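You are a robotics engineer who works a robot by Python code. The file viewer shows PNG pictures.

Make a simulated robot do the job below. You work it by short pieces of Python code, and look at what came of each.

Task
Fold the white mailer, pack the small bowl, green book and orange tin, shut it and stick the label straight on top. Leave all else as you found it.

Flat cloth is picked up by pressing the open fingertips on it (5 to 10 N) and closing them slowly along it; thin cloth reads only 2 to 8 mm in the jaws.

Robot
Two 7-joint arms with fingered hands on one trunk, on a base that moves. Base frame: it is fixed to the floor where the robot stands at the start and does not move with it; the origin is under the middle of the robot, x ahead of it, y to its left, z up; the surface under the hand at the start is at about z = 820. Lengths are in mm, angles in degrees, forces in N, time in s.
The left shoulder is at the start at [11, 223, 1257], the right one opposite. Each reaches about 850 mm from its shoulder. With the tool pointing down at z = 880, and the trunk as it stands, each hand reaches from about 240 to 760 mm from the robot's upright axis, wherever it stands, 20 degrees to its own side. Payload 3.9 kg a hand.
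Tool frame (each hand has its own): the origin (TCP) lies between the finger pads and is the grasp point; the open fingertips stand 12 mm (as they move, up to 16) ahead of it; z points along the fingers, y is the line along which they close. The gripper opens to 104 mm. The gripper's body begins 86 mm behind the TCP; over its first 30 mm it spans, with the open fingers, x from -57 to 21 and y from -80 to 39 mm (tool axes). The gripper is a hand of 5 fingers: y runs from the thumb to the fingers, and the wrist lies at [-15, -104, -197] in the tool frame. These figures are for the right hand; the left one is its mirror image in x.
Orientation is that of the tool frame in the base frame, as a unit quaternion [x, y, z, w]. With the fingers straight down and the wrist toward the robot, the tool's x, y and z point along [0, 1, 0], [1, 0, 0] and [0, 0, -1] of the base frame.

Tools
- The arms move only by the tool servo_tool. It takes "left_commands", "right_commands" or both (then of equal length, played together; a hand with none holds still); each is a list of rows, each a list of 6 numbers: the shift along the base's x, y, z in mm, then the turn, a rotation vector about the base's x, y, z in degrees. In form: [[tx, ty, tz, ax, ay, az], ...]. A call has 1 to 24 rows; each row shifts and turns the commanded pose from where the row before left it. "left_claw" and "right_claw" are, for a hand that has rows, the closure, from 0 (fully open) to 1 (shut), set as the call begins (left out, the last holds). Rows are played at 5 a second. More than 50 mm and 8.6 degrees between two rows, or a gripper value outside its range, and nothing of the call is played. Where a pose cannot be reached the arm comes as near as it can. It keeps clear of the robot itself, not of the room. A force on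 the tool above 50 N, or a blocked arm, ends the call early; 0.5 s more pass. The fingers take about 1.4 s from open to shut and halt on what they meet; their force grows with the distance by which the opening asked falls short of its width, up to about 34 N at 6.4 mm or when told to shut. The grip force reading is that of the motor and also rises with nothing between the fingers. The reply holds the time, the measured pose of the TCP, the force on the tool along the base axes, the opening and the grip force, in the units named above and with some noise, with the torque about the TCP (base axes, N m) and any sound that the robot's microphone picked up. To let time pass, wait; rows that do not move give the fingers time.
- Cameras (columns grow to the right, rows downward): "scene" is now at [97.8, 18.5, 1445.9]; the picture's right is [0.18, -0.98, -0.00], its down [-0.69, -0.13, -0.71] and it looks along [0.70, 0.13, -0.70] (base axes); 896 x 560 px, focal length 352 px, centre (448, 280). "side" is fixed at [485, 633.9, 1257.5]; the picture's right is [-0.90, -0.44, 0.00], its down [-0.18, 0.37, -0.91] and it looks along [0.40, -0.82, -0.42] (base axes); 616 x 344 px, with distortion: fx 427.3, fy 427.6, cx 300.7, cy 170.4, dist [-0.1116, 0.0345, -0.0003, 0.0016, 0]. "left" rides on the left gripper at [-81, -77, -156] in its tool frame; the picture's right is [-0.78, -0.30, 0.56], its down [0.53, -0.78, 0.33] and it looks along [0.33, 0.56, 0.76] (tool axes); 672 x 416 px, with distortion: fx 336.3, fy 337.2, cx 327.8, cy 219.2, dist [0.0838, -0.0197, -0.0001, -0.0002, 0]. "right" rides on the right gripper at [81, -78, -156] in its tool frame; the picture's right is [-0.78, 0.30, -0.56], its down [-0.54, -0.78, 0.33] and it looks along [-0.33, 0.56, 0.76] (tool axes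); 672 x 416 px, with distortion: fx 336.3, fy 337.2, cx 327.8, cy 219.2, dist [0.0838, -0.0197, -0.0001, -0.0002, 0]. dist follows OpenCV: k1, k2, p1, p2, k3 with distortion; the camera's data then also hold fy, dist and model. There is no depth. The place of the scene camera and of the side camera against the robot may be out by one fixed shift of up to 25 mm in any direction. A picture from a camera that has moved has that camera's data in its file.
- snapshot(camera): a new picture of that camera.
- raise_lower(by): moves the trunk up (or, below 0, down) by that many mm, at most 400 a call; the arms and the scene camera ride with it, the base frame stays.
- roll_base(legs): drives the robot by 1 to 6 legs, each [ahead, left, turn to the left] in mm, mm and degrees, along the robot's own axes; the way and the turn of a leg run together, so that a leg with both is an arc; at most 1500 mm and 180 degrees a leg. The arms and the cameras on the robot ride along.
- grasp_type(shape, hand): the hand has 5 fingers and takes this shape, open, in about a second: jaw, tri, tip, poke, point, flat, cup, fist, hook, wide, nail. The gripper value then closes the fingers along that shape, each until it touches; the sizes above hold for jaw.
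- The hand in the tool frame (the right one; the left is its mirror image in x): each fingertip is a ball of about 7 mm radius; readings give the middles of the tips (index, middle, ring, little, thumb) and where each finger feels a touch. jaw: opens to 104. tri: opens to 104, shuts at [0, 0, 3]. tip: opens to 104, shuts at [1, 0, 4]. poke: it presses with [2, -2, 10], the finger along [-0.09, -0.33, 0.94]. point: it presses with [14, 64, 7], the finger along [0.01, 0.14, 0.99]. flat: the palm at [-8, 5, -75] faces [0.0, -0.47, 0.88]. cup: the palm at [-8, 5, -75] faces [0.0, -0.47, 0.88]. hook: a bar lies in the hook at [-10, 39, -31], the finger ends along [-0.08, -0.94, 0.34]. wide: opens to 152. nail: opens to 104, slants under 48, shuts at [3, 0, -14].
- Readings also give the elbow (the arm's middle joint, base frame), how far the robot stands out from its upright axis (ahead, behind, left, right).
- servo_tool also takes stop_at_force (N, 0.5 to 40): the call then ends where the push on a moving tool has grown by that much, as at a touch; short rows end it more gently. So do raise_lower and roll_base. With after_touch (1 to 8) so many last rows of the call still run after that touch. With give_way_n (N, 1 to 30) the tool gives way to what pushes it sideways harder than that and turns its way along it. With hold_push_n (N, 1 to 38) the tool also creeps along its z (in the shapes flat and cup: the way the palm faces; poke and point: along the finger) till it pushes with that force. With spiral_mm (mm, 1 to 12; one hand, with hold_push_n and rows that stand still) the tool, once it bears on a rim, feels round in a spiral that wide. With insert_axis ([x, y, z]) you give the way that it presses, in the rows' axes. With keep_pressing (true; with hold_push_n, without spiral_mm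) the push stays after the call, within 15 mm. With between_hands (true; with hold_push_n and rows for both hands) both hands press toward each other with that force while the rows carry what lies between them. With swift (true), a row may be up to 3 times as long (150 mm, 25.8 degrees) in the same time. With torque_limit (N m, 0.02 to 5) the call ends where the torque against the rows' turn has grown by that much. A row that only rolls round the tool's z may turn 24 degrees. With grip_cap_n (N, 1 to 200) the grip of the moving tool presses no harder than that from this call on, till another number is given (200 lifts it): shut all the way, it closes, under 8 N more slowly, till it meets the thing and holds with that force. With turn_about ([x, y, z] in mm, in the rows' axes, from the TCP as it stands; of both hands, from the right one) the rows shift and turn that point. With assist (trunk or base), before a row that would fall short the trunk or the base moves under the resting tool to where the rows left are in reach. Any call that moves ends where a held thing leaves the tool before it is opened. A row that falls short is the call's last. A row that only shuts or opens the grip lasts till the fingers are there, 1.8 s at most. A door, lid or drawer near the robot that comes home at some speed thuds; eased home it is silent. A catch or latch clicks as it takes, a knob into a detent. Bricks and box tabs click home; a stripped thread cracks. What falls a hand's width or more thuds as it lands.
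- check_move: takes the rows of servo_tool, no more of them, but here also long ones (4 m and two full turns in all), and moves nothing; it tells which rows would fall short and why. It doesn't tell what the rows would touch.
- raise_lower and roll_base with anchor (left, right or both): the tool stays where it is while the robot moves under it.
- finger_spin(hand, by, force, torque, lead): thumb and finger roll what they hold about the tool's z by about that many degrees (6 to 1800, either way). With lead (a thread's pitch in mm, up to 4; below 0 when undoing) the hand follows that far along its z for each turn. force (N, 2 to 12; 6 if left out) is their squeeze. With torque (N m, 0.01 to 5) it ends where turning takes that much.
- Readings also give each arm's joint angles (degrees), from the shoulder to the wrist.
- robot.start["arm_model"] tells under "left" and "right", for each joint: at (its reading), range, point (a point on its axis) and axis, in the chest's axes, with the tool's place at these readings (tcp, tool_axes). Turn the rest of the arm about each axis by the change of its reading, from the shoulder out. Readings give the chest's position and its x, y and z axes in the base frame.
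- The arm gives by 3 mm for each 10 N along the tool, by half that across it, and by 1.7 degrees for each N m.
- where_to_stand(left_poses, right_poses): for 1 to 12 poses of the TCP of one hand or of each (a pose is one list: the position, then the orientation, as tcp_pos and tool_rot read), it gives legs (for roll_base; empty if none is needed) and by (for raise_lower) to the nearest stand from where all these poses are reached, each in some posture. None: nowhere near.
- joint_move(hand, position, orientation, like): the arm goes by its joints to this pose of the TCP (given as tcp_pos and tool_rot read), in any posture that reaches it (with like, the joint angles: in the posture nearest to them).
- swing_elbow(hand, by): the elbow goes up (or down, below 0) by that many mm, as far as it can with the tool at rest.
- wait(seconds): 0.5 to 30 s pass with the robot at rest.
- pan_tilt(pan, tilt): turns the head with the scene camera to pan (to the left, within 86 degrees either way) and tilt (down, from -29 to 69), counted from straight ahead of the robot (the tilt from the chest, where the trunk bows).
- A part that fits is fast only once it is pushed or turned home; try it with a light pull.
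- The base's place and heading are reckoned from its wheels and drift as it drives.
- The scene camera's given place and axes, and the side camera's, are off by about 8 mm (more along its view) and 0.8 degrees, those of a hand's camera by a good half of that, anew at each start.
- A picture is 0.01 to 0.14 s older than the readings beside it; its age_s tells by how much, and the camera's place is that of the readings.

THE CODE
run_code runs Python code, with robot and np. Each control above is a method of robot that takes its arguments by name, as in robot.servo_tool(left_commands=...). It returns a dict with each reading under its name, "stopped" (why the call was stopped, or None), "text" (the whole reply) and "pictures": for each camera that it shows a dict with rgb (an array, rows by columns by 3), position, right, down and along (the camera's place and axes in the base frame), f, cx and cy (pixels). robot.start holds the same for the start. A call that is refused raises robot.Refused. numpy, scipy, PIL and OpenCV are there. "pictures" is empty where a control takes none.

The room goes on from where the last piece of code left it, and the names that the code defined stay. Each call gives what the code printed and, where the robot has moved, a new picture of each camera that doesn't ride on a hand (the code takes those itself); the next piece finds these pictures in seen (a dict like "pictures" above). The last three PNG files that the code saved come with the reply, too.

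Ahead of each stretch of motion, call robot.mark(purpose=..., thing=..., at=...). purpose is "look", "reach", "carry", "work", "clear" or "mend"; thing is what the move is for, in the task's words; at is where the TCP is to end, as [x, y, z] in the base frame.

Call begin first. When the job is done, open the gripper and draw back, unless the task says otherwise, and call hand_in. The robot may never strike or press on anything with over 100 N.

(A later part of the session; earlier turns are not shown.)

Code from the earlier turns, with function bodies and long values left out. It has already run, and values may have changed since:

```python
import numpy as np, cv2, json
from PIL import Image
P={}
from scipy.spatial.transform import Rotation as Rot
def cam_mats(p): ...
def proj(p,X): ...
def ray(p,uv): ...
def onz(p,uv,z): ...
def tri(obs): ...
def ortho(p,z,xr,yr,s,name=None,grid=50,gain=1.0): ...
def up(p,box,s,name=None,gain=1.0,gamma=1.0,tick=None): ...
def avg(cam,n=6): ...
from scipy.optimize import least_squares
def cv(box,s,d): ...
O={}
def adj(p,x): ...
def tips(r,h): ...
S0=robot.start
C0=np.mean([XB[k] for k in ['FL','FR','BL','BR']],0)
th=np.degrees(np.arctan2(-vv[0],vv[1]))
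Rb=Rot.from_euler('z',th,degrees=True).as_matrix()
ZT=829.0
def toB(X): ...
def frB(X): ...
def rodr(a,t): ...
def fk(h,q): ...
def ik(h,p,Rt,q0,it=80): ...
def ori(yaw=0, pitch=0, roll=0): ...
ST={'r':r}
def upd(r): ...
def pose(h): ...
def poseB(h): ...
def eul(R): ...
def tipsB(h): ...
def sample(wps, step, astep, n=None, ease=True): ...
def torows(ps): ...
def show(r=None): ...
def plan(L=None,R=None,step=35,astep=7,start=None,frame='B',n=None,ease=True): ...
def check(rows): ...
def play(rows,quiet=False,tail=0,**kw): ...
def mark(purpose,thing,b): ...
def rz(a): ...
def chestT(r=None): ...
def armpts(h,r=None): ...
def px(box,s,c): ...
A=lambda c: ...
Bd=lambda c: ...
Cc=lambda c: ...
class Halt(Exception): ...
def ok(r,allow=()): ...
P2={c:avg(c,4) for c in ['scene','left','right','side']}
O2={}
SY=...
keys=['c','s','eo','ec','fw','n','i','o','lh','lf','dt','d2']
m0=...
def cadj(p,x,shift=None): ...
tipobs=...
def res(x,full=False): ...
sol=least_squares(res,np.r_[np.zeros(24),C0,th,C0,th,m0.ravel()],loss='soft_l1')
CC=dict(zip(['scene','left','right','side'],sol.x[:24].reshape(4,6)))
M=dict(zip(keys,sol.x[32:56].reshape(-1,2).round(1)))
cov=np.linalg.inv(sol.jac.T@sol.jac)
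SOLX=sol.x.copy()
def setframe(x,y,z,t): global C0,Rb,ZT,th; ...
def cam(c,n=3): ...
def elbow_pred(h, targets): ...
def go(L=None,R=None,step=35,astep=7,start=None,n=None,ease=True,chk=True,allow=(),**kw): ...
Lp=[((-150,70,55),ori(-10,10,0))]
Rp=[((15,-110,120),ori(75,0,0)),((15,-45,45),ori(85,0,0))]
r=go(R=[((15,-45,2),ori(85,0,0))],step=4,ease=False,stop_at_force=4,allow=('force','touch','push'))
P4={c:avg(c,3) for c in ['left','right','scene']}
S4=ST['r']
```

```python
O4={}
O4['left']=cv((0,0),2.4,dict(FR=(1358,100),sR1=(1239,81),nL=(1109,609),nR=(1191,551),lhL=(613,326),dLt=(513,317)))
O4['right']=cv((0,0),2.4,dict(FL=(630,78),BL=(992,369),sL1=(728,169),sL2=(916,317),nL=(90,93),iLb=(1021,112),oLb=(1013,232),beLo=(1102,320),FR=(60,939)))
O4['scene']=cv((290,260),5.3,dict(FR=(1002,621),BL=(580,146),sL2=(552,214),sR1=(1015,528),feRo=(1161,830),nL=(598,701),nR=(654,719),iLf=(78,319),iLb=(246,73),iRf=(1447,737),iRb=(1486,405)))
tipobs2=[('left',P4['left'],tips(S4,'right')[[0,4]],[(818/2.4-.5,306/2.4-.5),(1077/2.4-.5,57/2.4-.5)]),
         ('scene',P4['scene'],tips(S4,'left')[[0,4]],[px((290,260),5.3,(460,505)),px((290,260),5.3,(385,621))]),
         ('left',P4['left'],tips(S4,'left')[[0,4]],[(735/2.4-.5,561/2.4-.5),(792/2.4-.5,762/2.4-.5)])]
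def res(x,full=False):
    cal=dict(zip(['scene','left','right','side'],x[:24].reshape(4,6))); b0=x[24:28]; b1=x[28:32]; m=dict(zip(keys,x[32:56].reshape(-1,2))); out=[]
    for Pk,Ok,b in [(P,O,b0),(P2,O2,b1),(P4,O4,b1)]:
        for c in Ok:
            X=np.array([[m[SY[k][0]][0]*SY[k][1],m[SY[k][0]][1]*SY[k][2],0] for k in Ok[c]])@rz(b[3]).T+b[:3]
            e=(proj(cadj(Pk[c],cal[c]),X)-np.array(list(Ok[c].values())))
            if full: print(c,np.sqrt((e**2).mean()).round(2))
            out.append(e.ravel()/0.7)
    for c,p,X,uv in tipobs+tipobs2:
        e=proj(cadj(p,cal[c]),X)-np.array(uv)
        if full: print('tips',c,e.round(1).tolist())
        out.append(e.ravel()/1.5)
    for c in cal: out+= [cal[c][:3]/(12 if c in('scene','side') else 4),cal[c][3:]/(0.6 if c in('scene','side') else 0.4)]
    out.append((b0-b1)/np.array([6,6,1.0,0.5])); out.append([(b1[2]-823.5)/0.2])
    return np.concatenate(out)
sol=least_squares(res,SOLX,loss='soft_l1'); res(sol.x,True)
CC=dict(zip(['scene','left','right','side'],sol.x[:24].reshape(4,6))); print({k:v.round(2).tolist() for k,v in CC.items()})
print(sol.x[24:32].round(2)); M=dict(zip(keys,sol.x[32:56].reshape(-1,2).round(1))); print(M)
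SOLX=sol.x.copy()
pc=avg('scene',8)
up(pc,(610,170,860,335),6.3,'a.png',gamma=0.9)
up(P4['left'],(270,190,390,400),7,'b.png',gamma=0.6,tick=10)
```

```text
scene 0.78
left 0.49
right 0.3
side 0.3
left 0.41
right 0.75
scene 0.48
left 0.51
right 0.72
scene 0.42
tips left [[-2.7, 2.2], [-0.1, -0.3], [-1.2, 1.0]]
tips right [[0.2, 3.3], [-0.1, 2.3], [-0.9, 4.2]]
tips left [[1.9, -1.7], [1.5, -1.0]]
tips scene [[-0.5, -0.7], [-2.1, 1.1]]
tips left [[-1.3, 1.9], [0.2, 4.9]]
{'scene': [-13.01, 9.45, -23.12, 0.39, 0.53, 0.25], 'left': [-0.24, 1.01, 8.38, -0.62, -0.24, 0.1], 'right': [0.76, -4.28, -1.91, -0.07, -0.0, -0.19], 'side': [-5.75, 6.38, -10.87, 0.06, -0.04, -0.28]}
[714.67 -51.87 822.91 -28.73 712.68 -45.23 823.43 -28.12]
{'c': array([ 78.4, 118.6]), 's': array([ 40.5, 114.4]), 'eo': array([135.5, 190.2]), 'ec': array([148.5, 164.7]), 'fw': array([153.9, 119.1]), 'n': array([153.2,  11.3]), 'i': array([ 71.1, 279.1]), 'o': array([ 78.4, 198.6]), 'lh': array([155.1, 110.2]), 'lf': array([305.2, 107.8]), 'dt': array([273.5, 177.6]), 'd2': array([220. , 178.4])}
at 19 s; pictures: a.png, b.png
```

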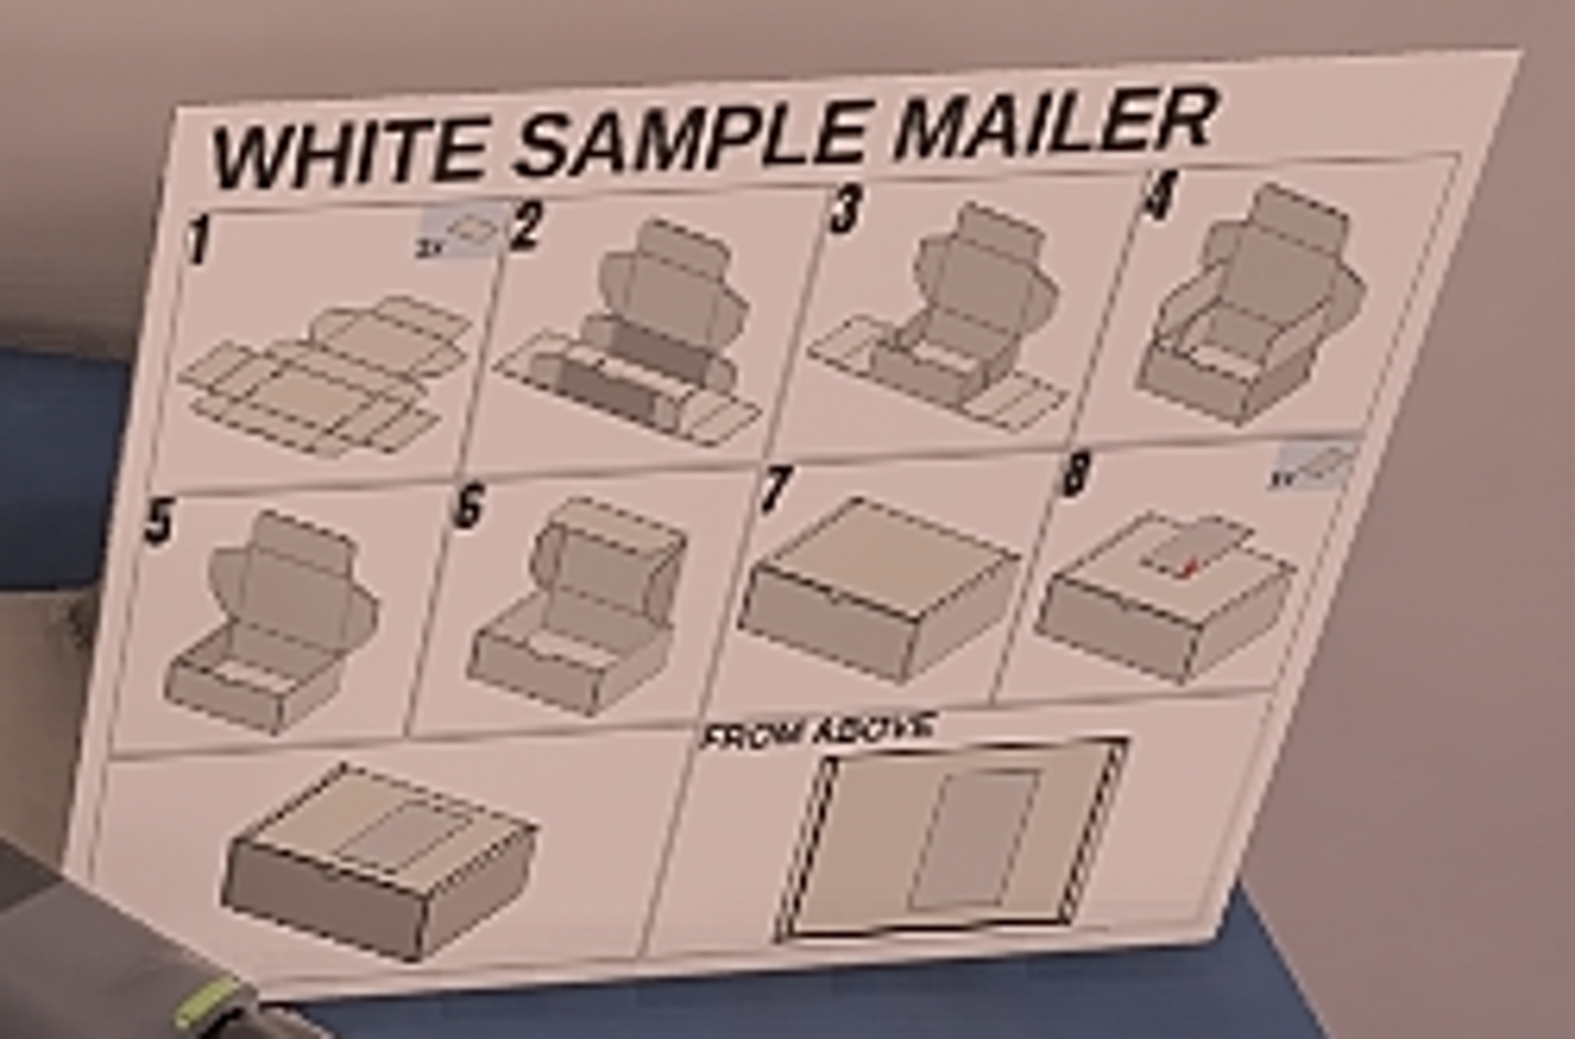

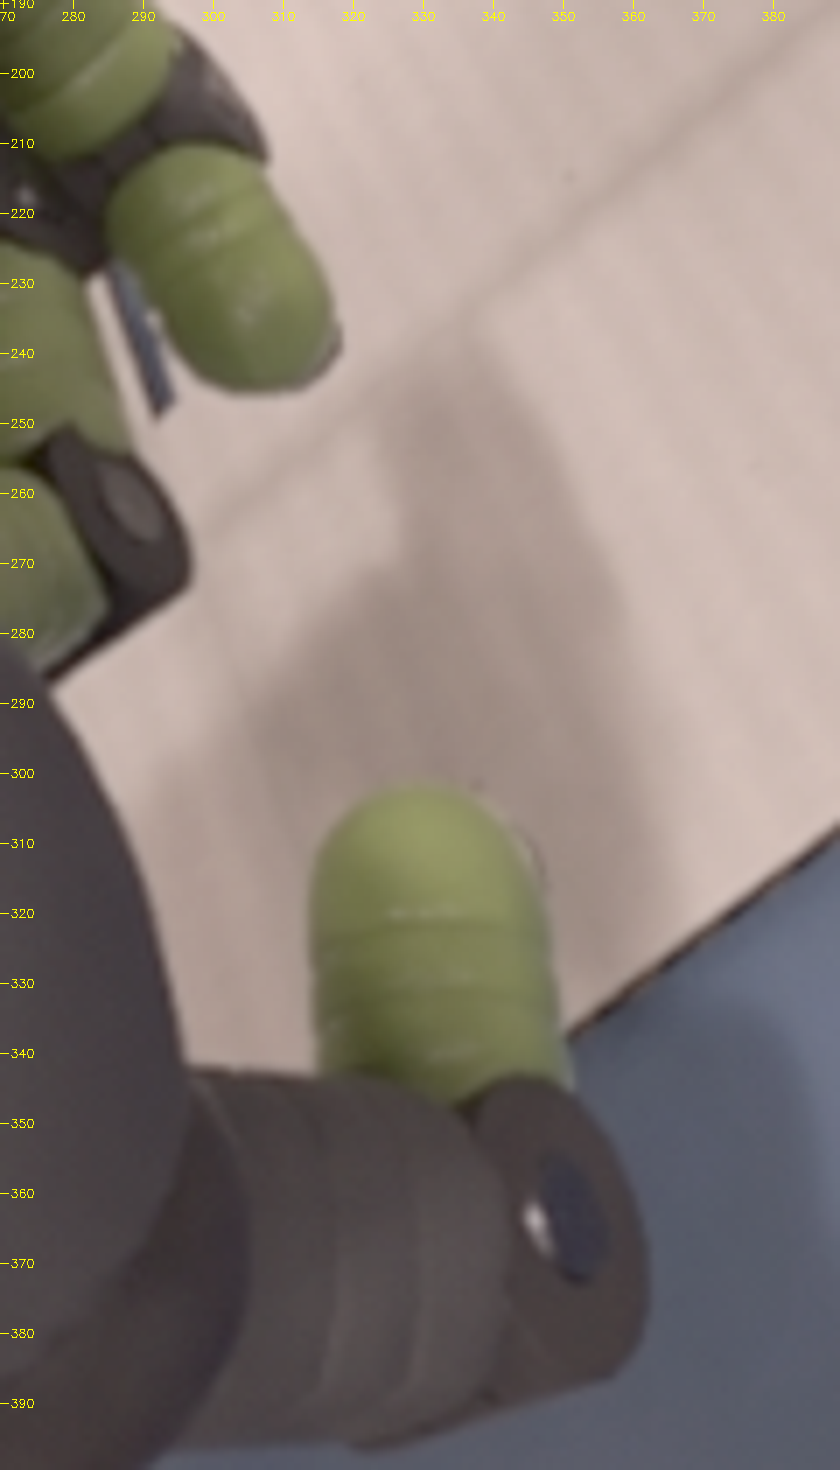

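```python
setframe(712.7,-45.2,822.0,-28.12)
def in_tool(p,r,h,uv,x):
    t,v=ray(p,[uv]); Rm=Rot.from_quat(r[h+'_tool_rot']).as_matrix(); t=Rm.T@(t-np.array(r[h+'_tcp_pos'])); v=Rm.T@v[0]
    return t+v*(x-t[0])/v[0]
pl=cadj(P4['left'],CC['left'])
for n,uv,x in [('thumb tip',(330,317),-1),('thumb IP cap',(352,363),-10),('thumb MCP',(262,330),-1),('thumb nail corner',(346,310),-5),('index tip',(306,233),-1.7),('index DIP cap',(303,202),-9),('index PIP cap',(273,170),-9),('index nail corner',(317.5,239),-6),('middle DIP cap',(288,262),2)]:
    print(n,in_tool(pl,S4,'left',uv,x).round(1))
# right hand (jaw) seen from the left camera
for n,uv in [('idx tip',(818,306)),('DIP',(815,275)),('PIP',(797,212)),('MCP',(745,75)),('thumb',(1077,57)),('thumb nail',(1106,37))]:
    print('jaw',n,in_tool(pl,S4,'right',(uv[0]/2.4-.5,uv[1]/2.4-.5),12 if n[0] in 'DPM' else (5.5 if n[0]=='i' else 0)).round(1))
up(P4['left'],(270,0,480,150),7.5,'a.png',gamma=0.6,tick=10)
show()
```

```text
thumb tip [ -1.  -21.8 -13.1]
thumb IP cap [-10. -46. -23.]
thumb MCP [ -1.  -31.6 -60.4]
thumb nail corner [ -5.  -18.9  -2.9]
index tip [ -1.7  27.  -11.8]
index DIP cap [ -9.   41.8 -17.2]
index PIP cap [ -9.   54.3 -37.7]
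index nail corner [-6.  21.1 -9.3]
middle DIP cap [  2.    5.4 -30.4]
jaw idx tip [ 5.5 60.   2.7]
jaw DIP [ 12.   52.7 -12.2]
jaw PIP [ 12.   43.6 -35.1]
jaw MCP [ 12.   30.3 -78.4]
jaw thumb [  0.  -58.1   1.1]
jaw thumb nail [  0.  -68.4   2.9]
t 19.4 stopped stopped in row 10 (right hand): the force on the tool changed by as much as was asked; the commanded pose now lies on the row's line, as far along as the tool got
l B [-148.4   72.5   50.5] ypr [-9.5  9.7 -0.2] F [-0.6 -0.3  0. ] M [ 0.04  0.02 -0.02] w 33.7 g 0.1 nail
r B [ 18.1 -41.5  13. ] ypr [85.6  0.1 -0.2] F [-0.1 -0.   1.3] M [0.08 0.03 0.  ] w 103.7 g 0.1 jaw
  | right_touch: [-, [-7.9, 61.4, 11.5], -, -, -]
  | right joints allow a turn about the tool's z of: [100.0, -30.0]
  | stops so far: 2
  | stopped in row 10 (right hand): the force on the tool changed by as much as was asked; the commanded pose now lies on the row's line, as far along as the tool got
at 19 s; pictures: a.png
```

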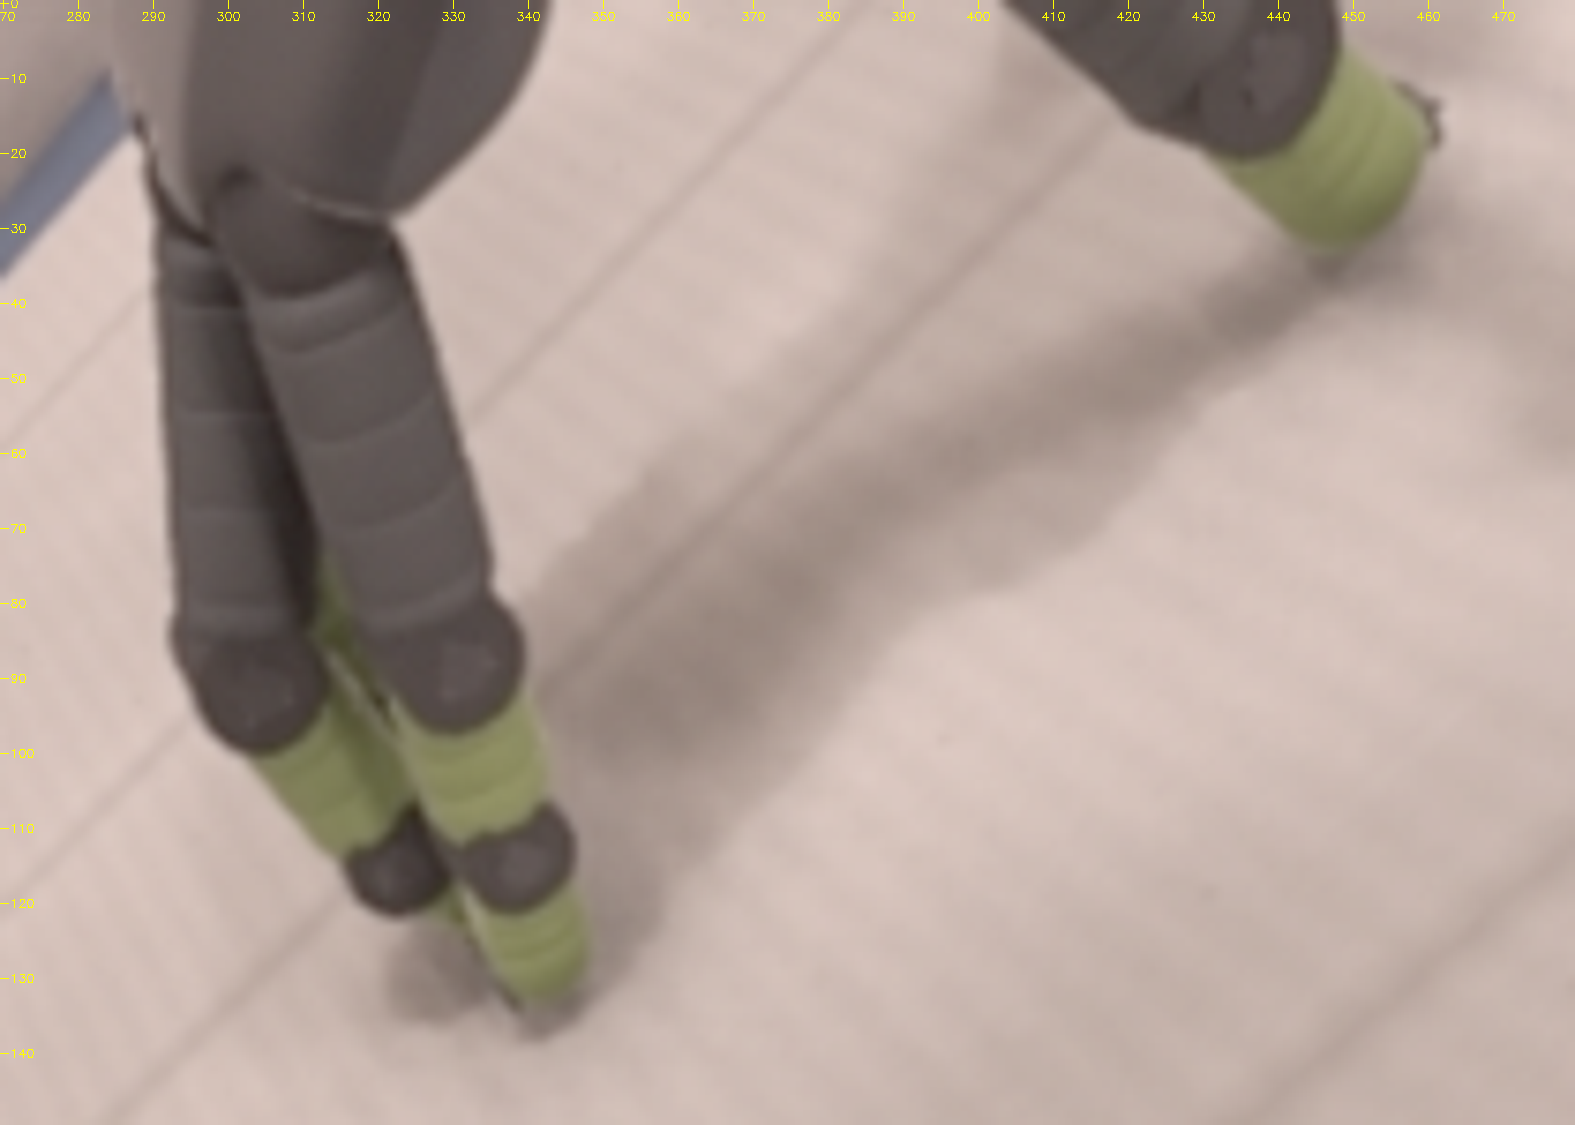

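```python
def at(pt,o,tool): return (np.array(pt,float)-o@np.array(tool,float),o)
def ptB(h,tool):
    p,R=poseB(h); return p+R@np.array(tool,float)
NT=np.array([-1,-18.5,-4.5])
mark('work','hold the white mailer down',poseB('right')[0])
p,R=poseB('right')
r=ok(play({'right_commands':[[0,0,0,*(Rb@np.array([0.5,0,0]))]]+[[0]*6]*4},hold_push_n=8,keep_pressing=True))
oN=ori(0,7,0)
mark('reach','white mailer, front wall',at((-165,72,0),oN,NT)[0])
go(L=[at((-165,72,12),oN,NT)],step=20,quiet=True)
r=go(L=[at((-165,72,-6),oN,NT)],step=2,ease=False,stop_at_force=1.5,allow=('force',))
print('nail',ptB('left',NT).round(1),tipsB('left').round(1), r['left_elbow'])
pl=cam('left')
im=up(pl,(240,190,480,416),5,gamma=0.7,tick=20)
for u in proj(pl,frB([[-153.9,v,1.5] for v in range(20,110,10)]+[ptB('left',NT)])):
    cv2.circle(im,(int((u[0]-240+.5)*5),int((u[1]-190+.5)*5)),3,(255,0,0),-1)
Image.fromarray(im).save('a.png')
```

```text
t 20.9 stopped None
l B [-147.9   72.1   50.7] ypr [-9.5  9.8 -0.1] F [ 0.2  0.  -0.3] M [0.01 0.   0.  ] w 33.7 g 0.0 nail
r B [ 17.5 -40.9  11.1] ypr [85.3  1.3 -0.1] F [ 0.  -3.3  7.2] M [ 0.39 -0.11  0.03] w 103.9 g 0.1 jaw
  | left_mean force: [0.02, -0.15, -0.03]
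  | right_mean force: [-1.25, -1.4, 6.35]
  | right_still pressing with: 8
  | right_touch: [-, [-9.4, 61.4, 12.4], -, -, [-0.2, -59.8, 8.5]]
  | right joints allow a turn about the tool's z of: [100.0, -30.0]
  | stops so far: 2
t 24.9 stopped stopped in row 9 (left hand): the force on the tool changed by as much as was asked; the commanded pose now lies on the row's line, as far along as the tool got
l B [-146.3   72.7   -6.1] ypr [-0.3  6.9 -0. ] F [ 0.7 -1.  -0.1] M [ 0.01  0.03 -0.05] w 33.7 g 0.0 nail
r B [ 17.3 -40.   11.3] ypr [85.6  1.2 -0.4] F [-0.  -1.3  6.8] M [ 0.23 -0.07 -0.03] w 93.6 g 0.0 jaw
  | right_still pressing with: 8
  | right_touch: [-, [-8.3, 61.5, 11.2], -, -, [3.0, -61.0, 7.9]]
  | left joints allow a turn about the tool's z of: [50.0, -110.0]
  | stops so far: 2
  | stopped in row 9 (left hand): the force on the tool changed by as much as was asked; the commanded pose now lies on the row's line, as far along as the tool got
nail [-165.3   71.8   -3.9] [[-123.5   70.9   10.9]
 [-155.5   81.3   40.2]
 [-159.7   97.4   48. ]
 [-161.4  109.4   53.9]
 [-173.5   70.6    6.1]] [435.9, 440.2, 1089.0]
at 26 s; pictures: scene, side, a.png
```

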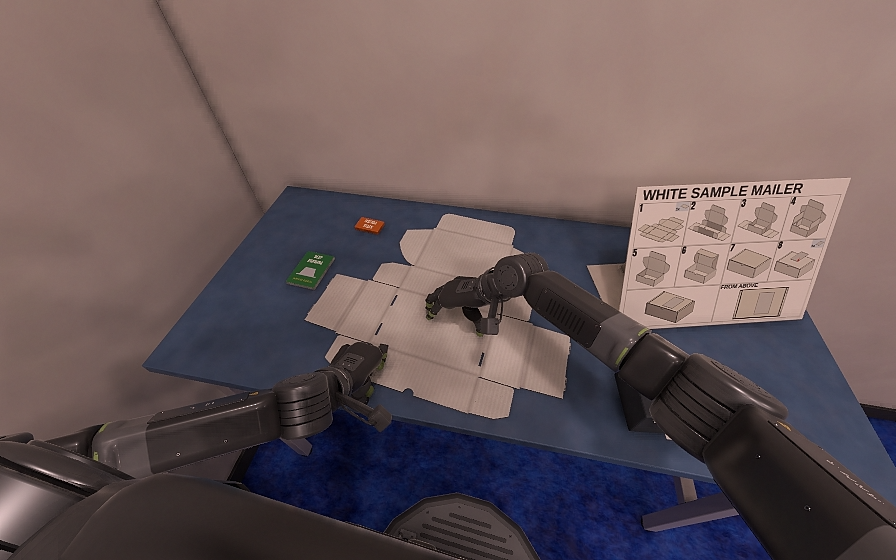

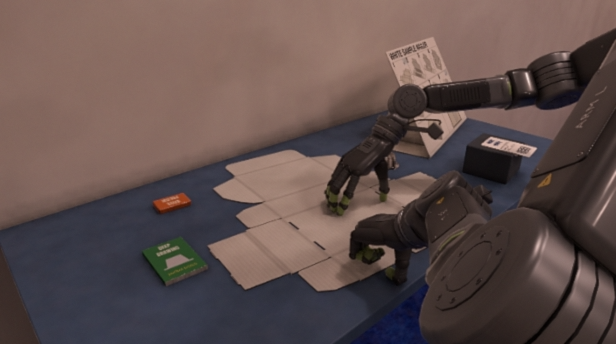

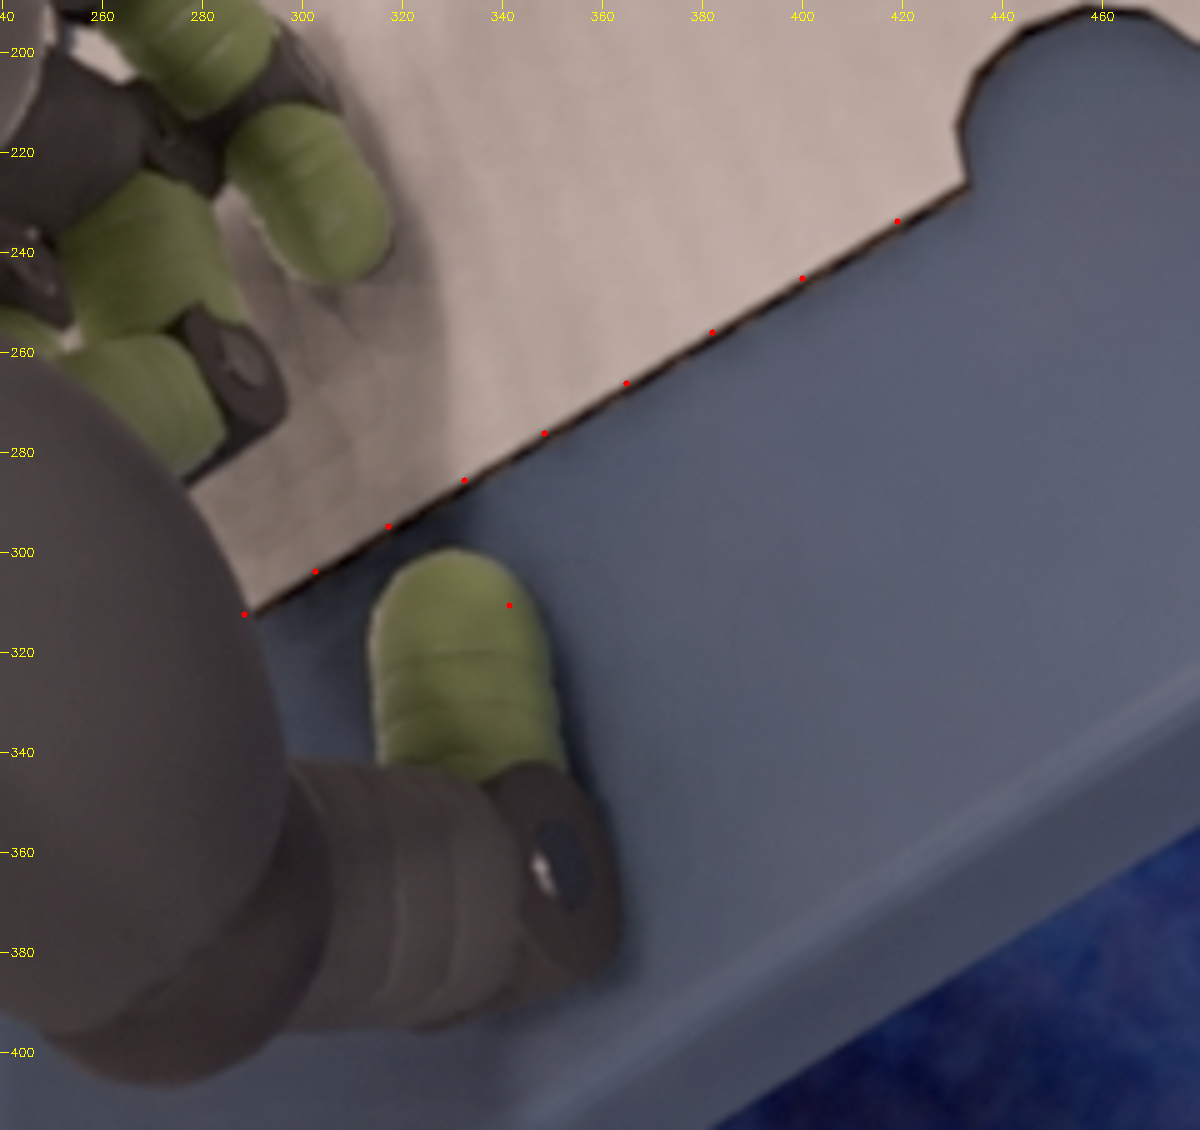

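```python
print(ST['r']['right_fingertips'])
mark('work','white mailer, front wall',at((-150,72,-3),oN,NT)[0])
r=ok(play({'left_commands':[[*(Rb@np.array([1.0,0,0])),0,0,0]]*4},hold_push_n=2.5))
print('nail',ptB('left',NT).round(1),tipsB('left').round(1)[[0,4]], r['left_fingertips'],r['right_fingertips'])
def lview(name='a.png',box=(240,190,480,416),s=5,c='left',pts=None):
    pl=cam(c); im=up(pl,box,s,gamma=0.7,tick=20)
    if pts is not None:
        for u in proj(pl,frB(pts)): cv2.circle(im,(int((u[0]-box[0]+.5)*s),int((u[1]-box[1]+.5)*s)),3,(255,0,0),-1)
    Image.fromarray(im).save(name); return pl
pl=lview()
```

```text
[[5.5, 57.6, 2.7], [-11.1, 60.2, 3.8], [-28.1, 58.3, 0.2], [-43.2, 57.2, -18.6], [1.5, -56.7, 1.2]]
t 26.8 stopped None
l B [-141.9   73.4   -6. ] ypr [-0.3  6.9 -0. ] F [-0.6  0.3  3.4] M [0.03 0.12 0.02] w 33.8 g 0.1 nail
r B [ 17.5 -39.7  11.5] ypr [85.5  1.5 -0.5] F [-0.6 -1.2  8.1] M [ 0.22 -0.02  0.  ] w 93.7 g 0.0 jaw
  | left_touch: [-, -, -, -, [1.5, -27.0, -7.4]]
  | right_still pressing with: 8
  | right_touch: [-, [-8.4, 61.9, 10.6], -, -, [4.4, -62.1, 8.0]]
  | left joints allow a turn about the tool's z of: [50.0, -120.0]
  | stops so far: 2
nail [-160.8   72.5   -3.8] [[-119.1   71.6   11. ]
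 [-169.1   71.3    6.2]] [[-1.7, 24.7, -14.1], [8.5, -3.5, -47.1], [24.6, -6.8, -55.3], [36.6, -7.9, -61.4], [-2.2, -25.5, -15.4]] [[5.5, 57.6, 2.7], [-11.5, 58.7, 4.0], [-28.1, 58.3, 0.2], [-43.2, 57.2, -18.6], [0.9, -56.7, 1.3]]
at 28 s; pictures: scene, side, a.png
```

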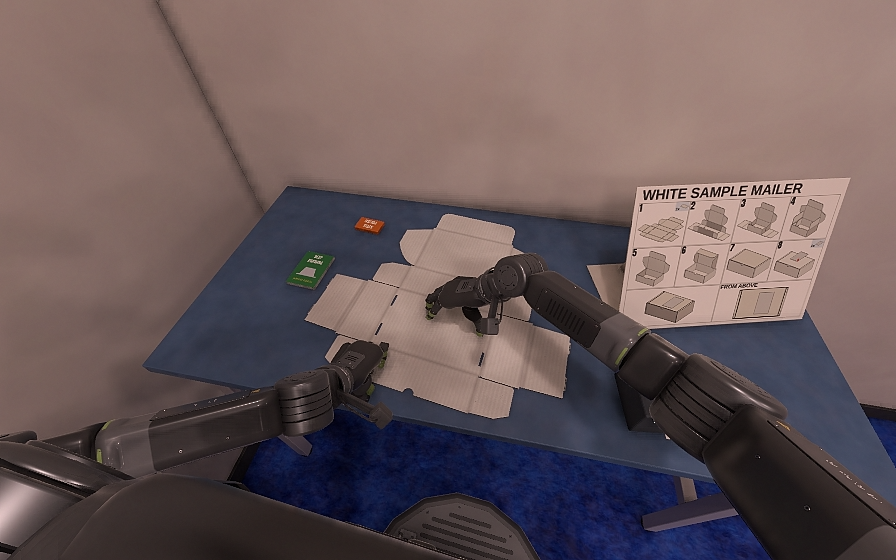

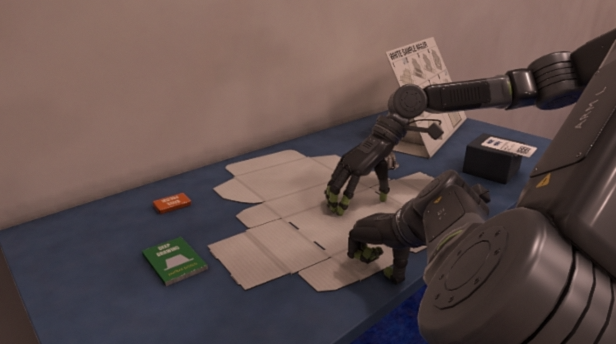

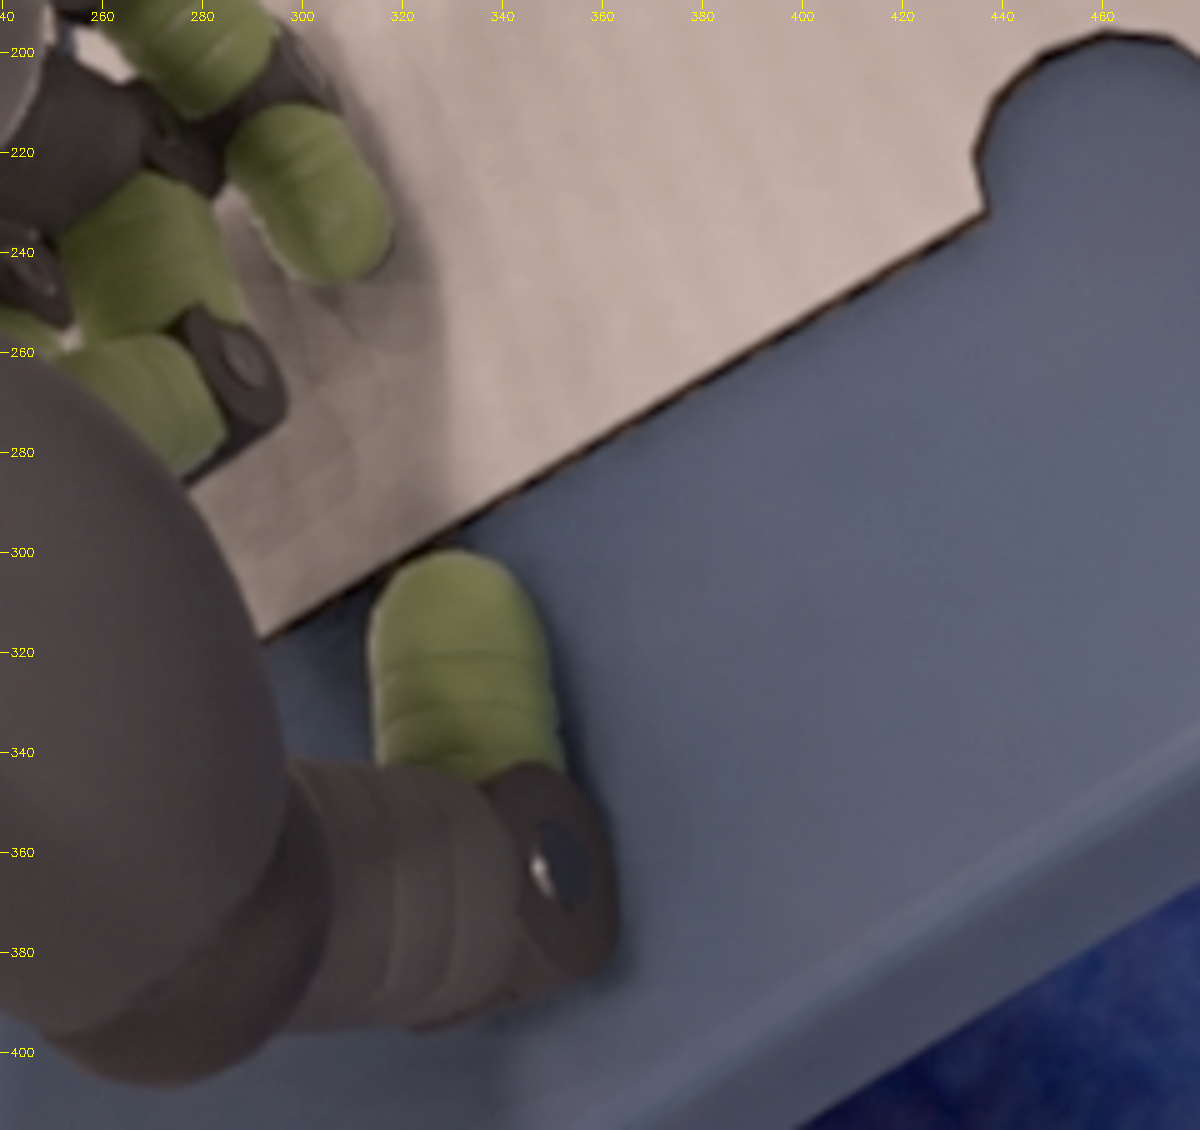

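```python
def dB(du=0,dv=0,dz=0,ru=0,rv=0,rz_=0): return [float(x) for x in np.r_[Rb@np.array([du,dv,dz]),Rb@np.array([ru,rv,rz_])]]
r=ok(play({'left_commands':[dB(1.5)]*10},hold_push_n=2.5,stop_at_force=4),('force',))
print('nail',ptB('left',NT).round(1),tipsB('left').round(1)[[0,4]], r['left_fingertips'])
pl=lview(pts=[[-153.9,v,1.5] for v in range(20,110,10)])
```

```text
t 31.4 stopped stopped in row 7 (left hand): the force on the tool changed by as much as was asked; the commanded pose now lies on the row's line, as far along as the tool got
l B [-134.8   72.7   -5.4] ypr [-0.3  6.9 -0. ] F [-0.6  0.5 -0.4] M [ 0.    0.04 -0.03] w 33.7 g 0.0 nail
r B [ 17.1 -38.8  10.6] ypr [85.5  1.3 -0.4] F [-0.2 -0.5  8.7] M [ 0.19 -0.04  0.01] w 93.6 g 0.1 jaw
  | left_touch: [-, -, -, -, [1.5, -20.4, -7.3]]
  | right_still pressing with: 8
  | right_touch: [-, [-8.2, 61.6, 10.2], -, -, [2.7, -60.8, 8.3]]
  | left joints allow a turn about the tool's z of: [50.0, -120.0]
  | stops so far: 2
  | stopped in row 7 (left hand): the force on the tool changed by as much as was asked; the commanded pose now lies on the row's line, as far along as the tool got
nail [-153.7   71.8   -3.2] [[-111.9   70.9   11.6]
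 [-161.3   70.3    5.2]] [[-1.7, 24.7, -14.1], [8.5, -3.5, -47.1], [24.6, -6.8, -55.3], [36.6, -7.9, -61.4], [-2.5, -25.1, -13.7]]
at 32 s; pictures: scene, side, a.png
```

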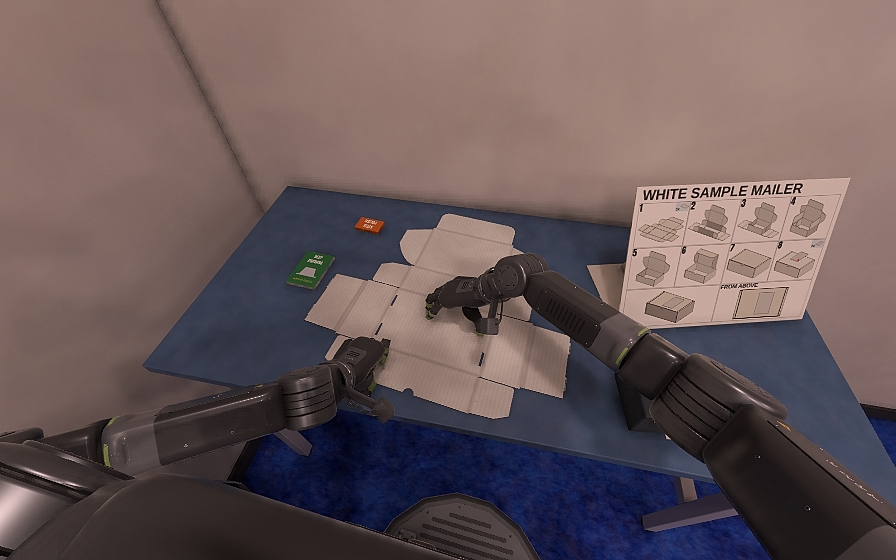

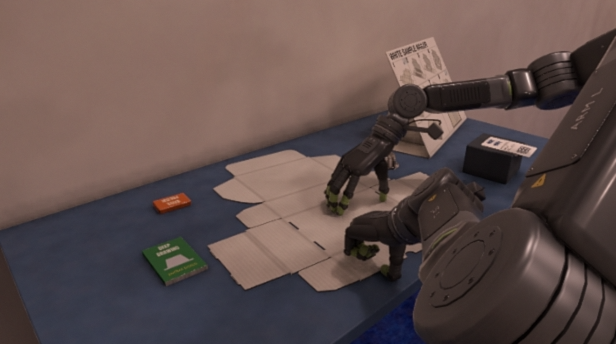

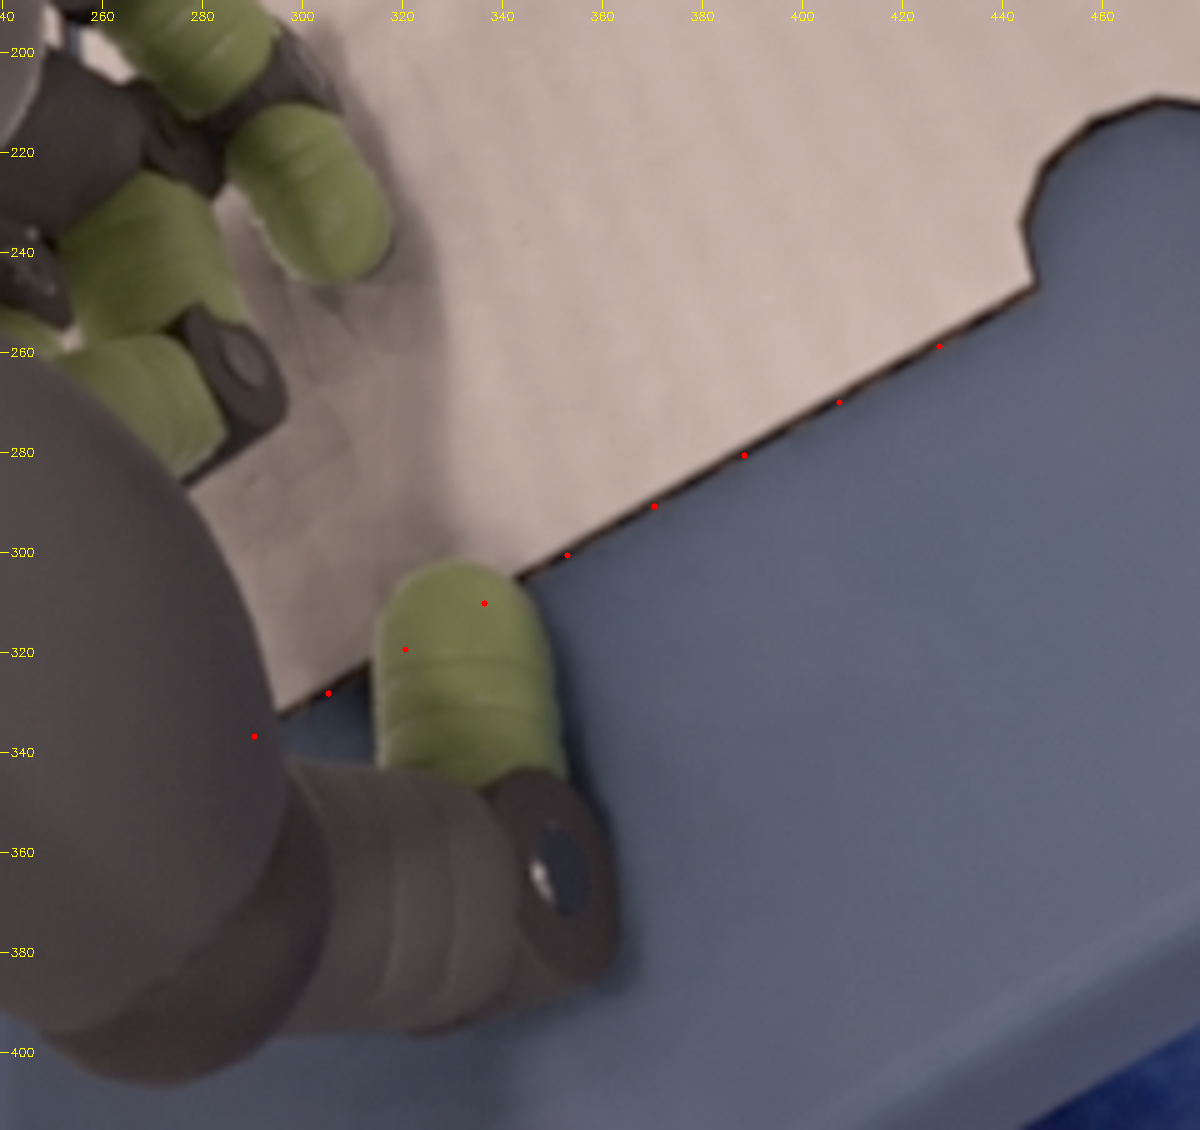

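```python
setframe(712.7,-45.2,820.2,-28.12)
def rotabout(pr,c,axis,ang):
    Rm=Rot.from_rotvec(np.radians(ang)*np.array(axis,float)).as_matrix(); c=np.array(c,float)
    return (c+Rm@(pr[0]-c),Rm@pr[1])
p0,R0_=poseB('left'); s=(p0+np.array([0.9,0,0]),R0_)
W=[s]+[rotabout(s,(-78.4,0,1.5),(0,1,0),a) for a in [1,2.5,5,8,12]]
mark('work','white mailer, front wall',W[-1][0])
rows={'left_commands':torows([pose('left')]+[(frB(p),Rb@o) for p,o in W])}
r=ok(play(rows,tail=2))
print('nail',ptB('left',NT).round(1),tipsB('left').round(1)[[0,4]])
pl=lview(pts=[[-153.9,v,1.5] for v in range(20,110,10)]+[[-78.4-75.5*np.cos(.21),v,1.5+75.5*np.sin(.21)] for v in range(20,110,10)])
```

```text
t 34.2 stopped None
l B [-133.    74.     8.3] ypr [-0.2 -4.9  0.3] F [-0.4 -0.5 -0.2] M [-0.01  0.03 -0.01] w 33.4 g 0.0 nail
r B [ 17.6 -38.8  12.5] ypr [85.5  1.3 -0.4] F [-0.5 -1.5  8.8] M [ 0.27 -0.07  0.  ] w 93.7 g 0.1 jaw
  | left_mean force: [-0.25, 0.02, -0.09]
  | right_mean force: [-0.37, -0.94, 8.47]
  | right_still pressing with: 8
  | right_touch: [-, [-8.1, 63.0, 10.8], -, -, [4.2, -60.9, 9.8]]
  | left joints allow a turn about the tool's z of: [230.0, -70.0]
  | stops so far: 2
nail [-151.    73.    14.4] [[-107.1   72.1   20.2]
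 [-155.2   72.2   25.4]]
at 35 s; pictures: scene, side, a.png
```

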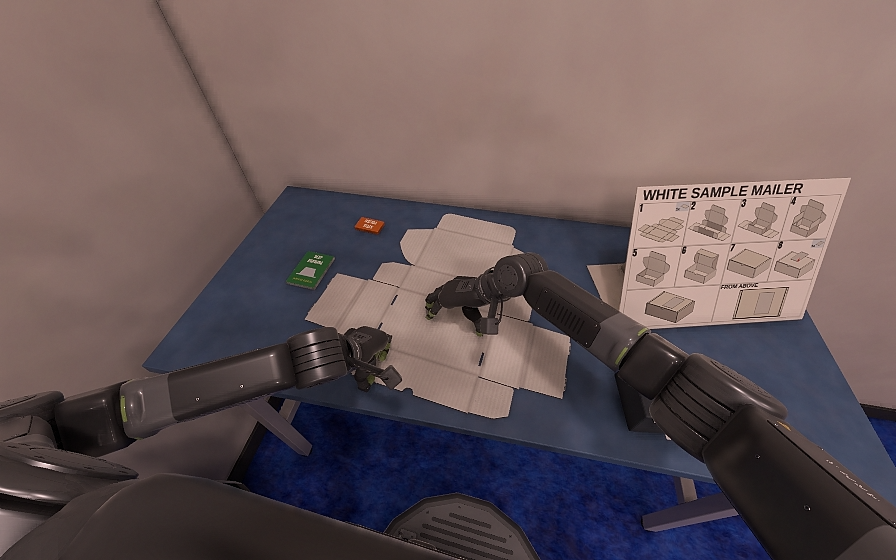

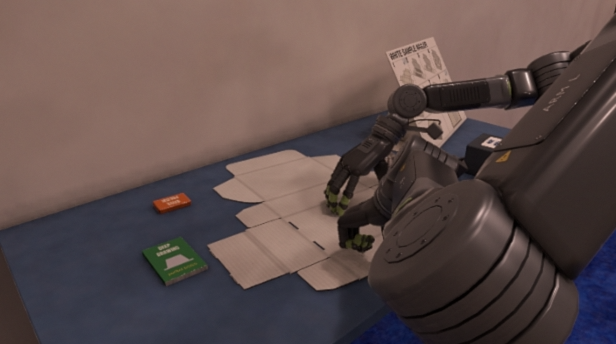

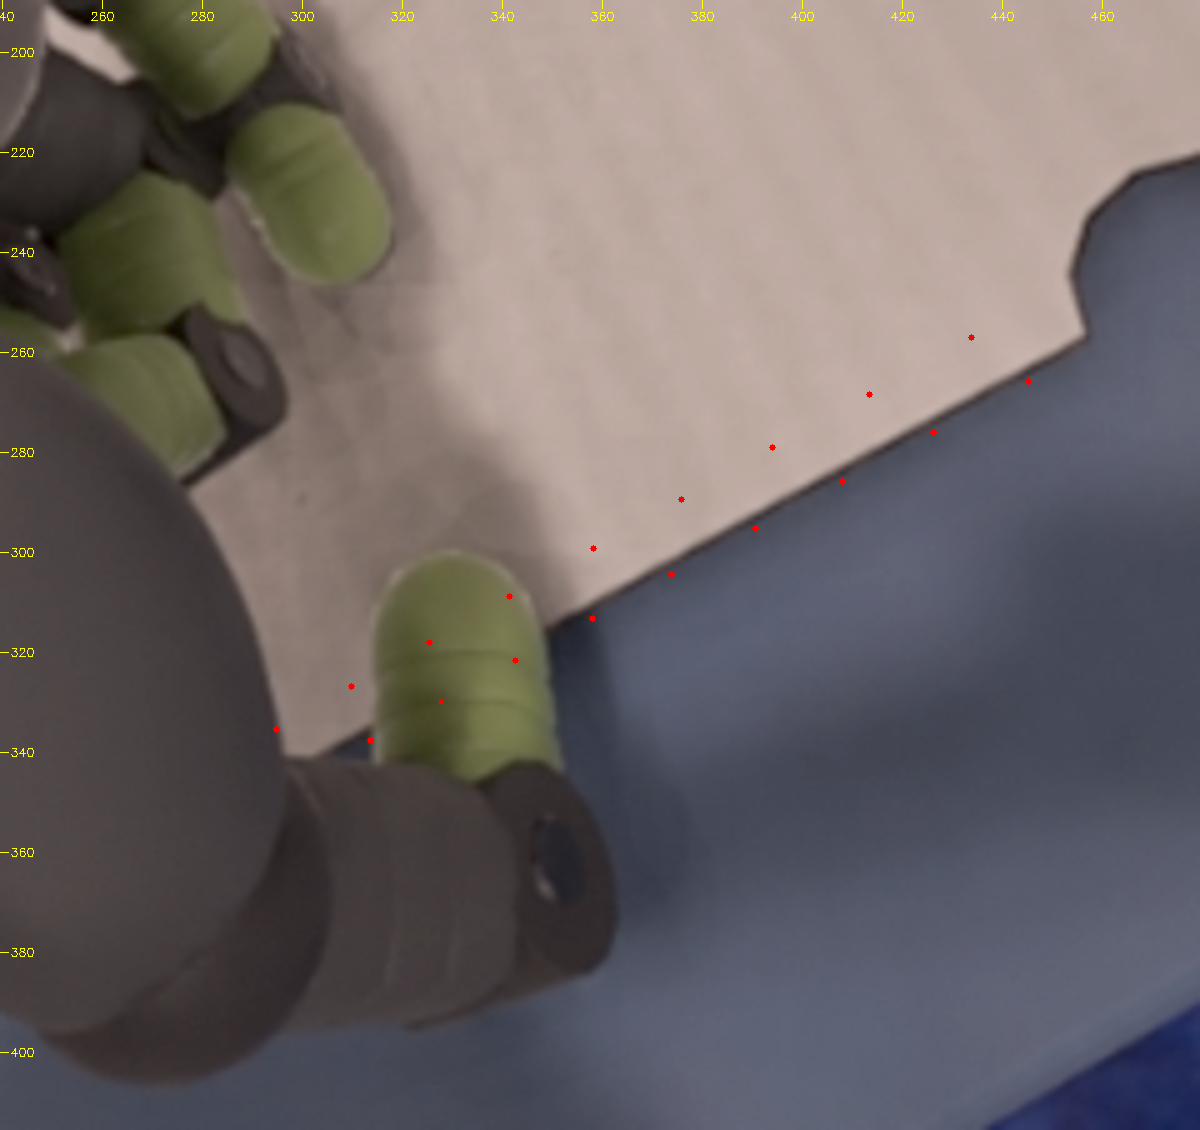

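```python
pl=cam('left',10); pr=cam('right',6)
tr=proj(pl,tips(ST['r'],'right')); print(tr.round())
ims=[]
for k in [0,4]:
    u,v=[int(x) for x in tr[k]]; v=max(v,30)
    ims.append(up(pl,(u-30,v-30,u+30,v+30),13,gamma=0.7))
Image.fromarray(np.hstack(ims)).save('a.png')
up(pl,(0,0,672,416),2,'b.png',gamma=0.7)
up(pr,(0,0,672,416),2,'c.png',gamma=0.7)
```

```text
[[ 315.   41.]
 [ 307.   29.]
 [ 299.    8.]
 [ 278.  -29.]
 [ 482. -111.]]
at 40 s; pictures: a.png, b.png, c.png
```

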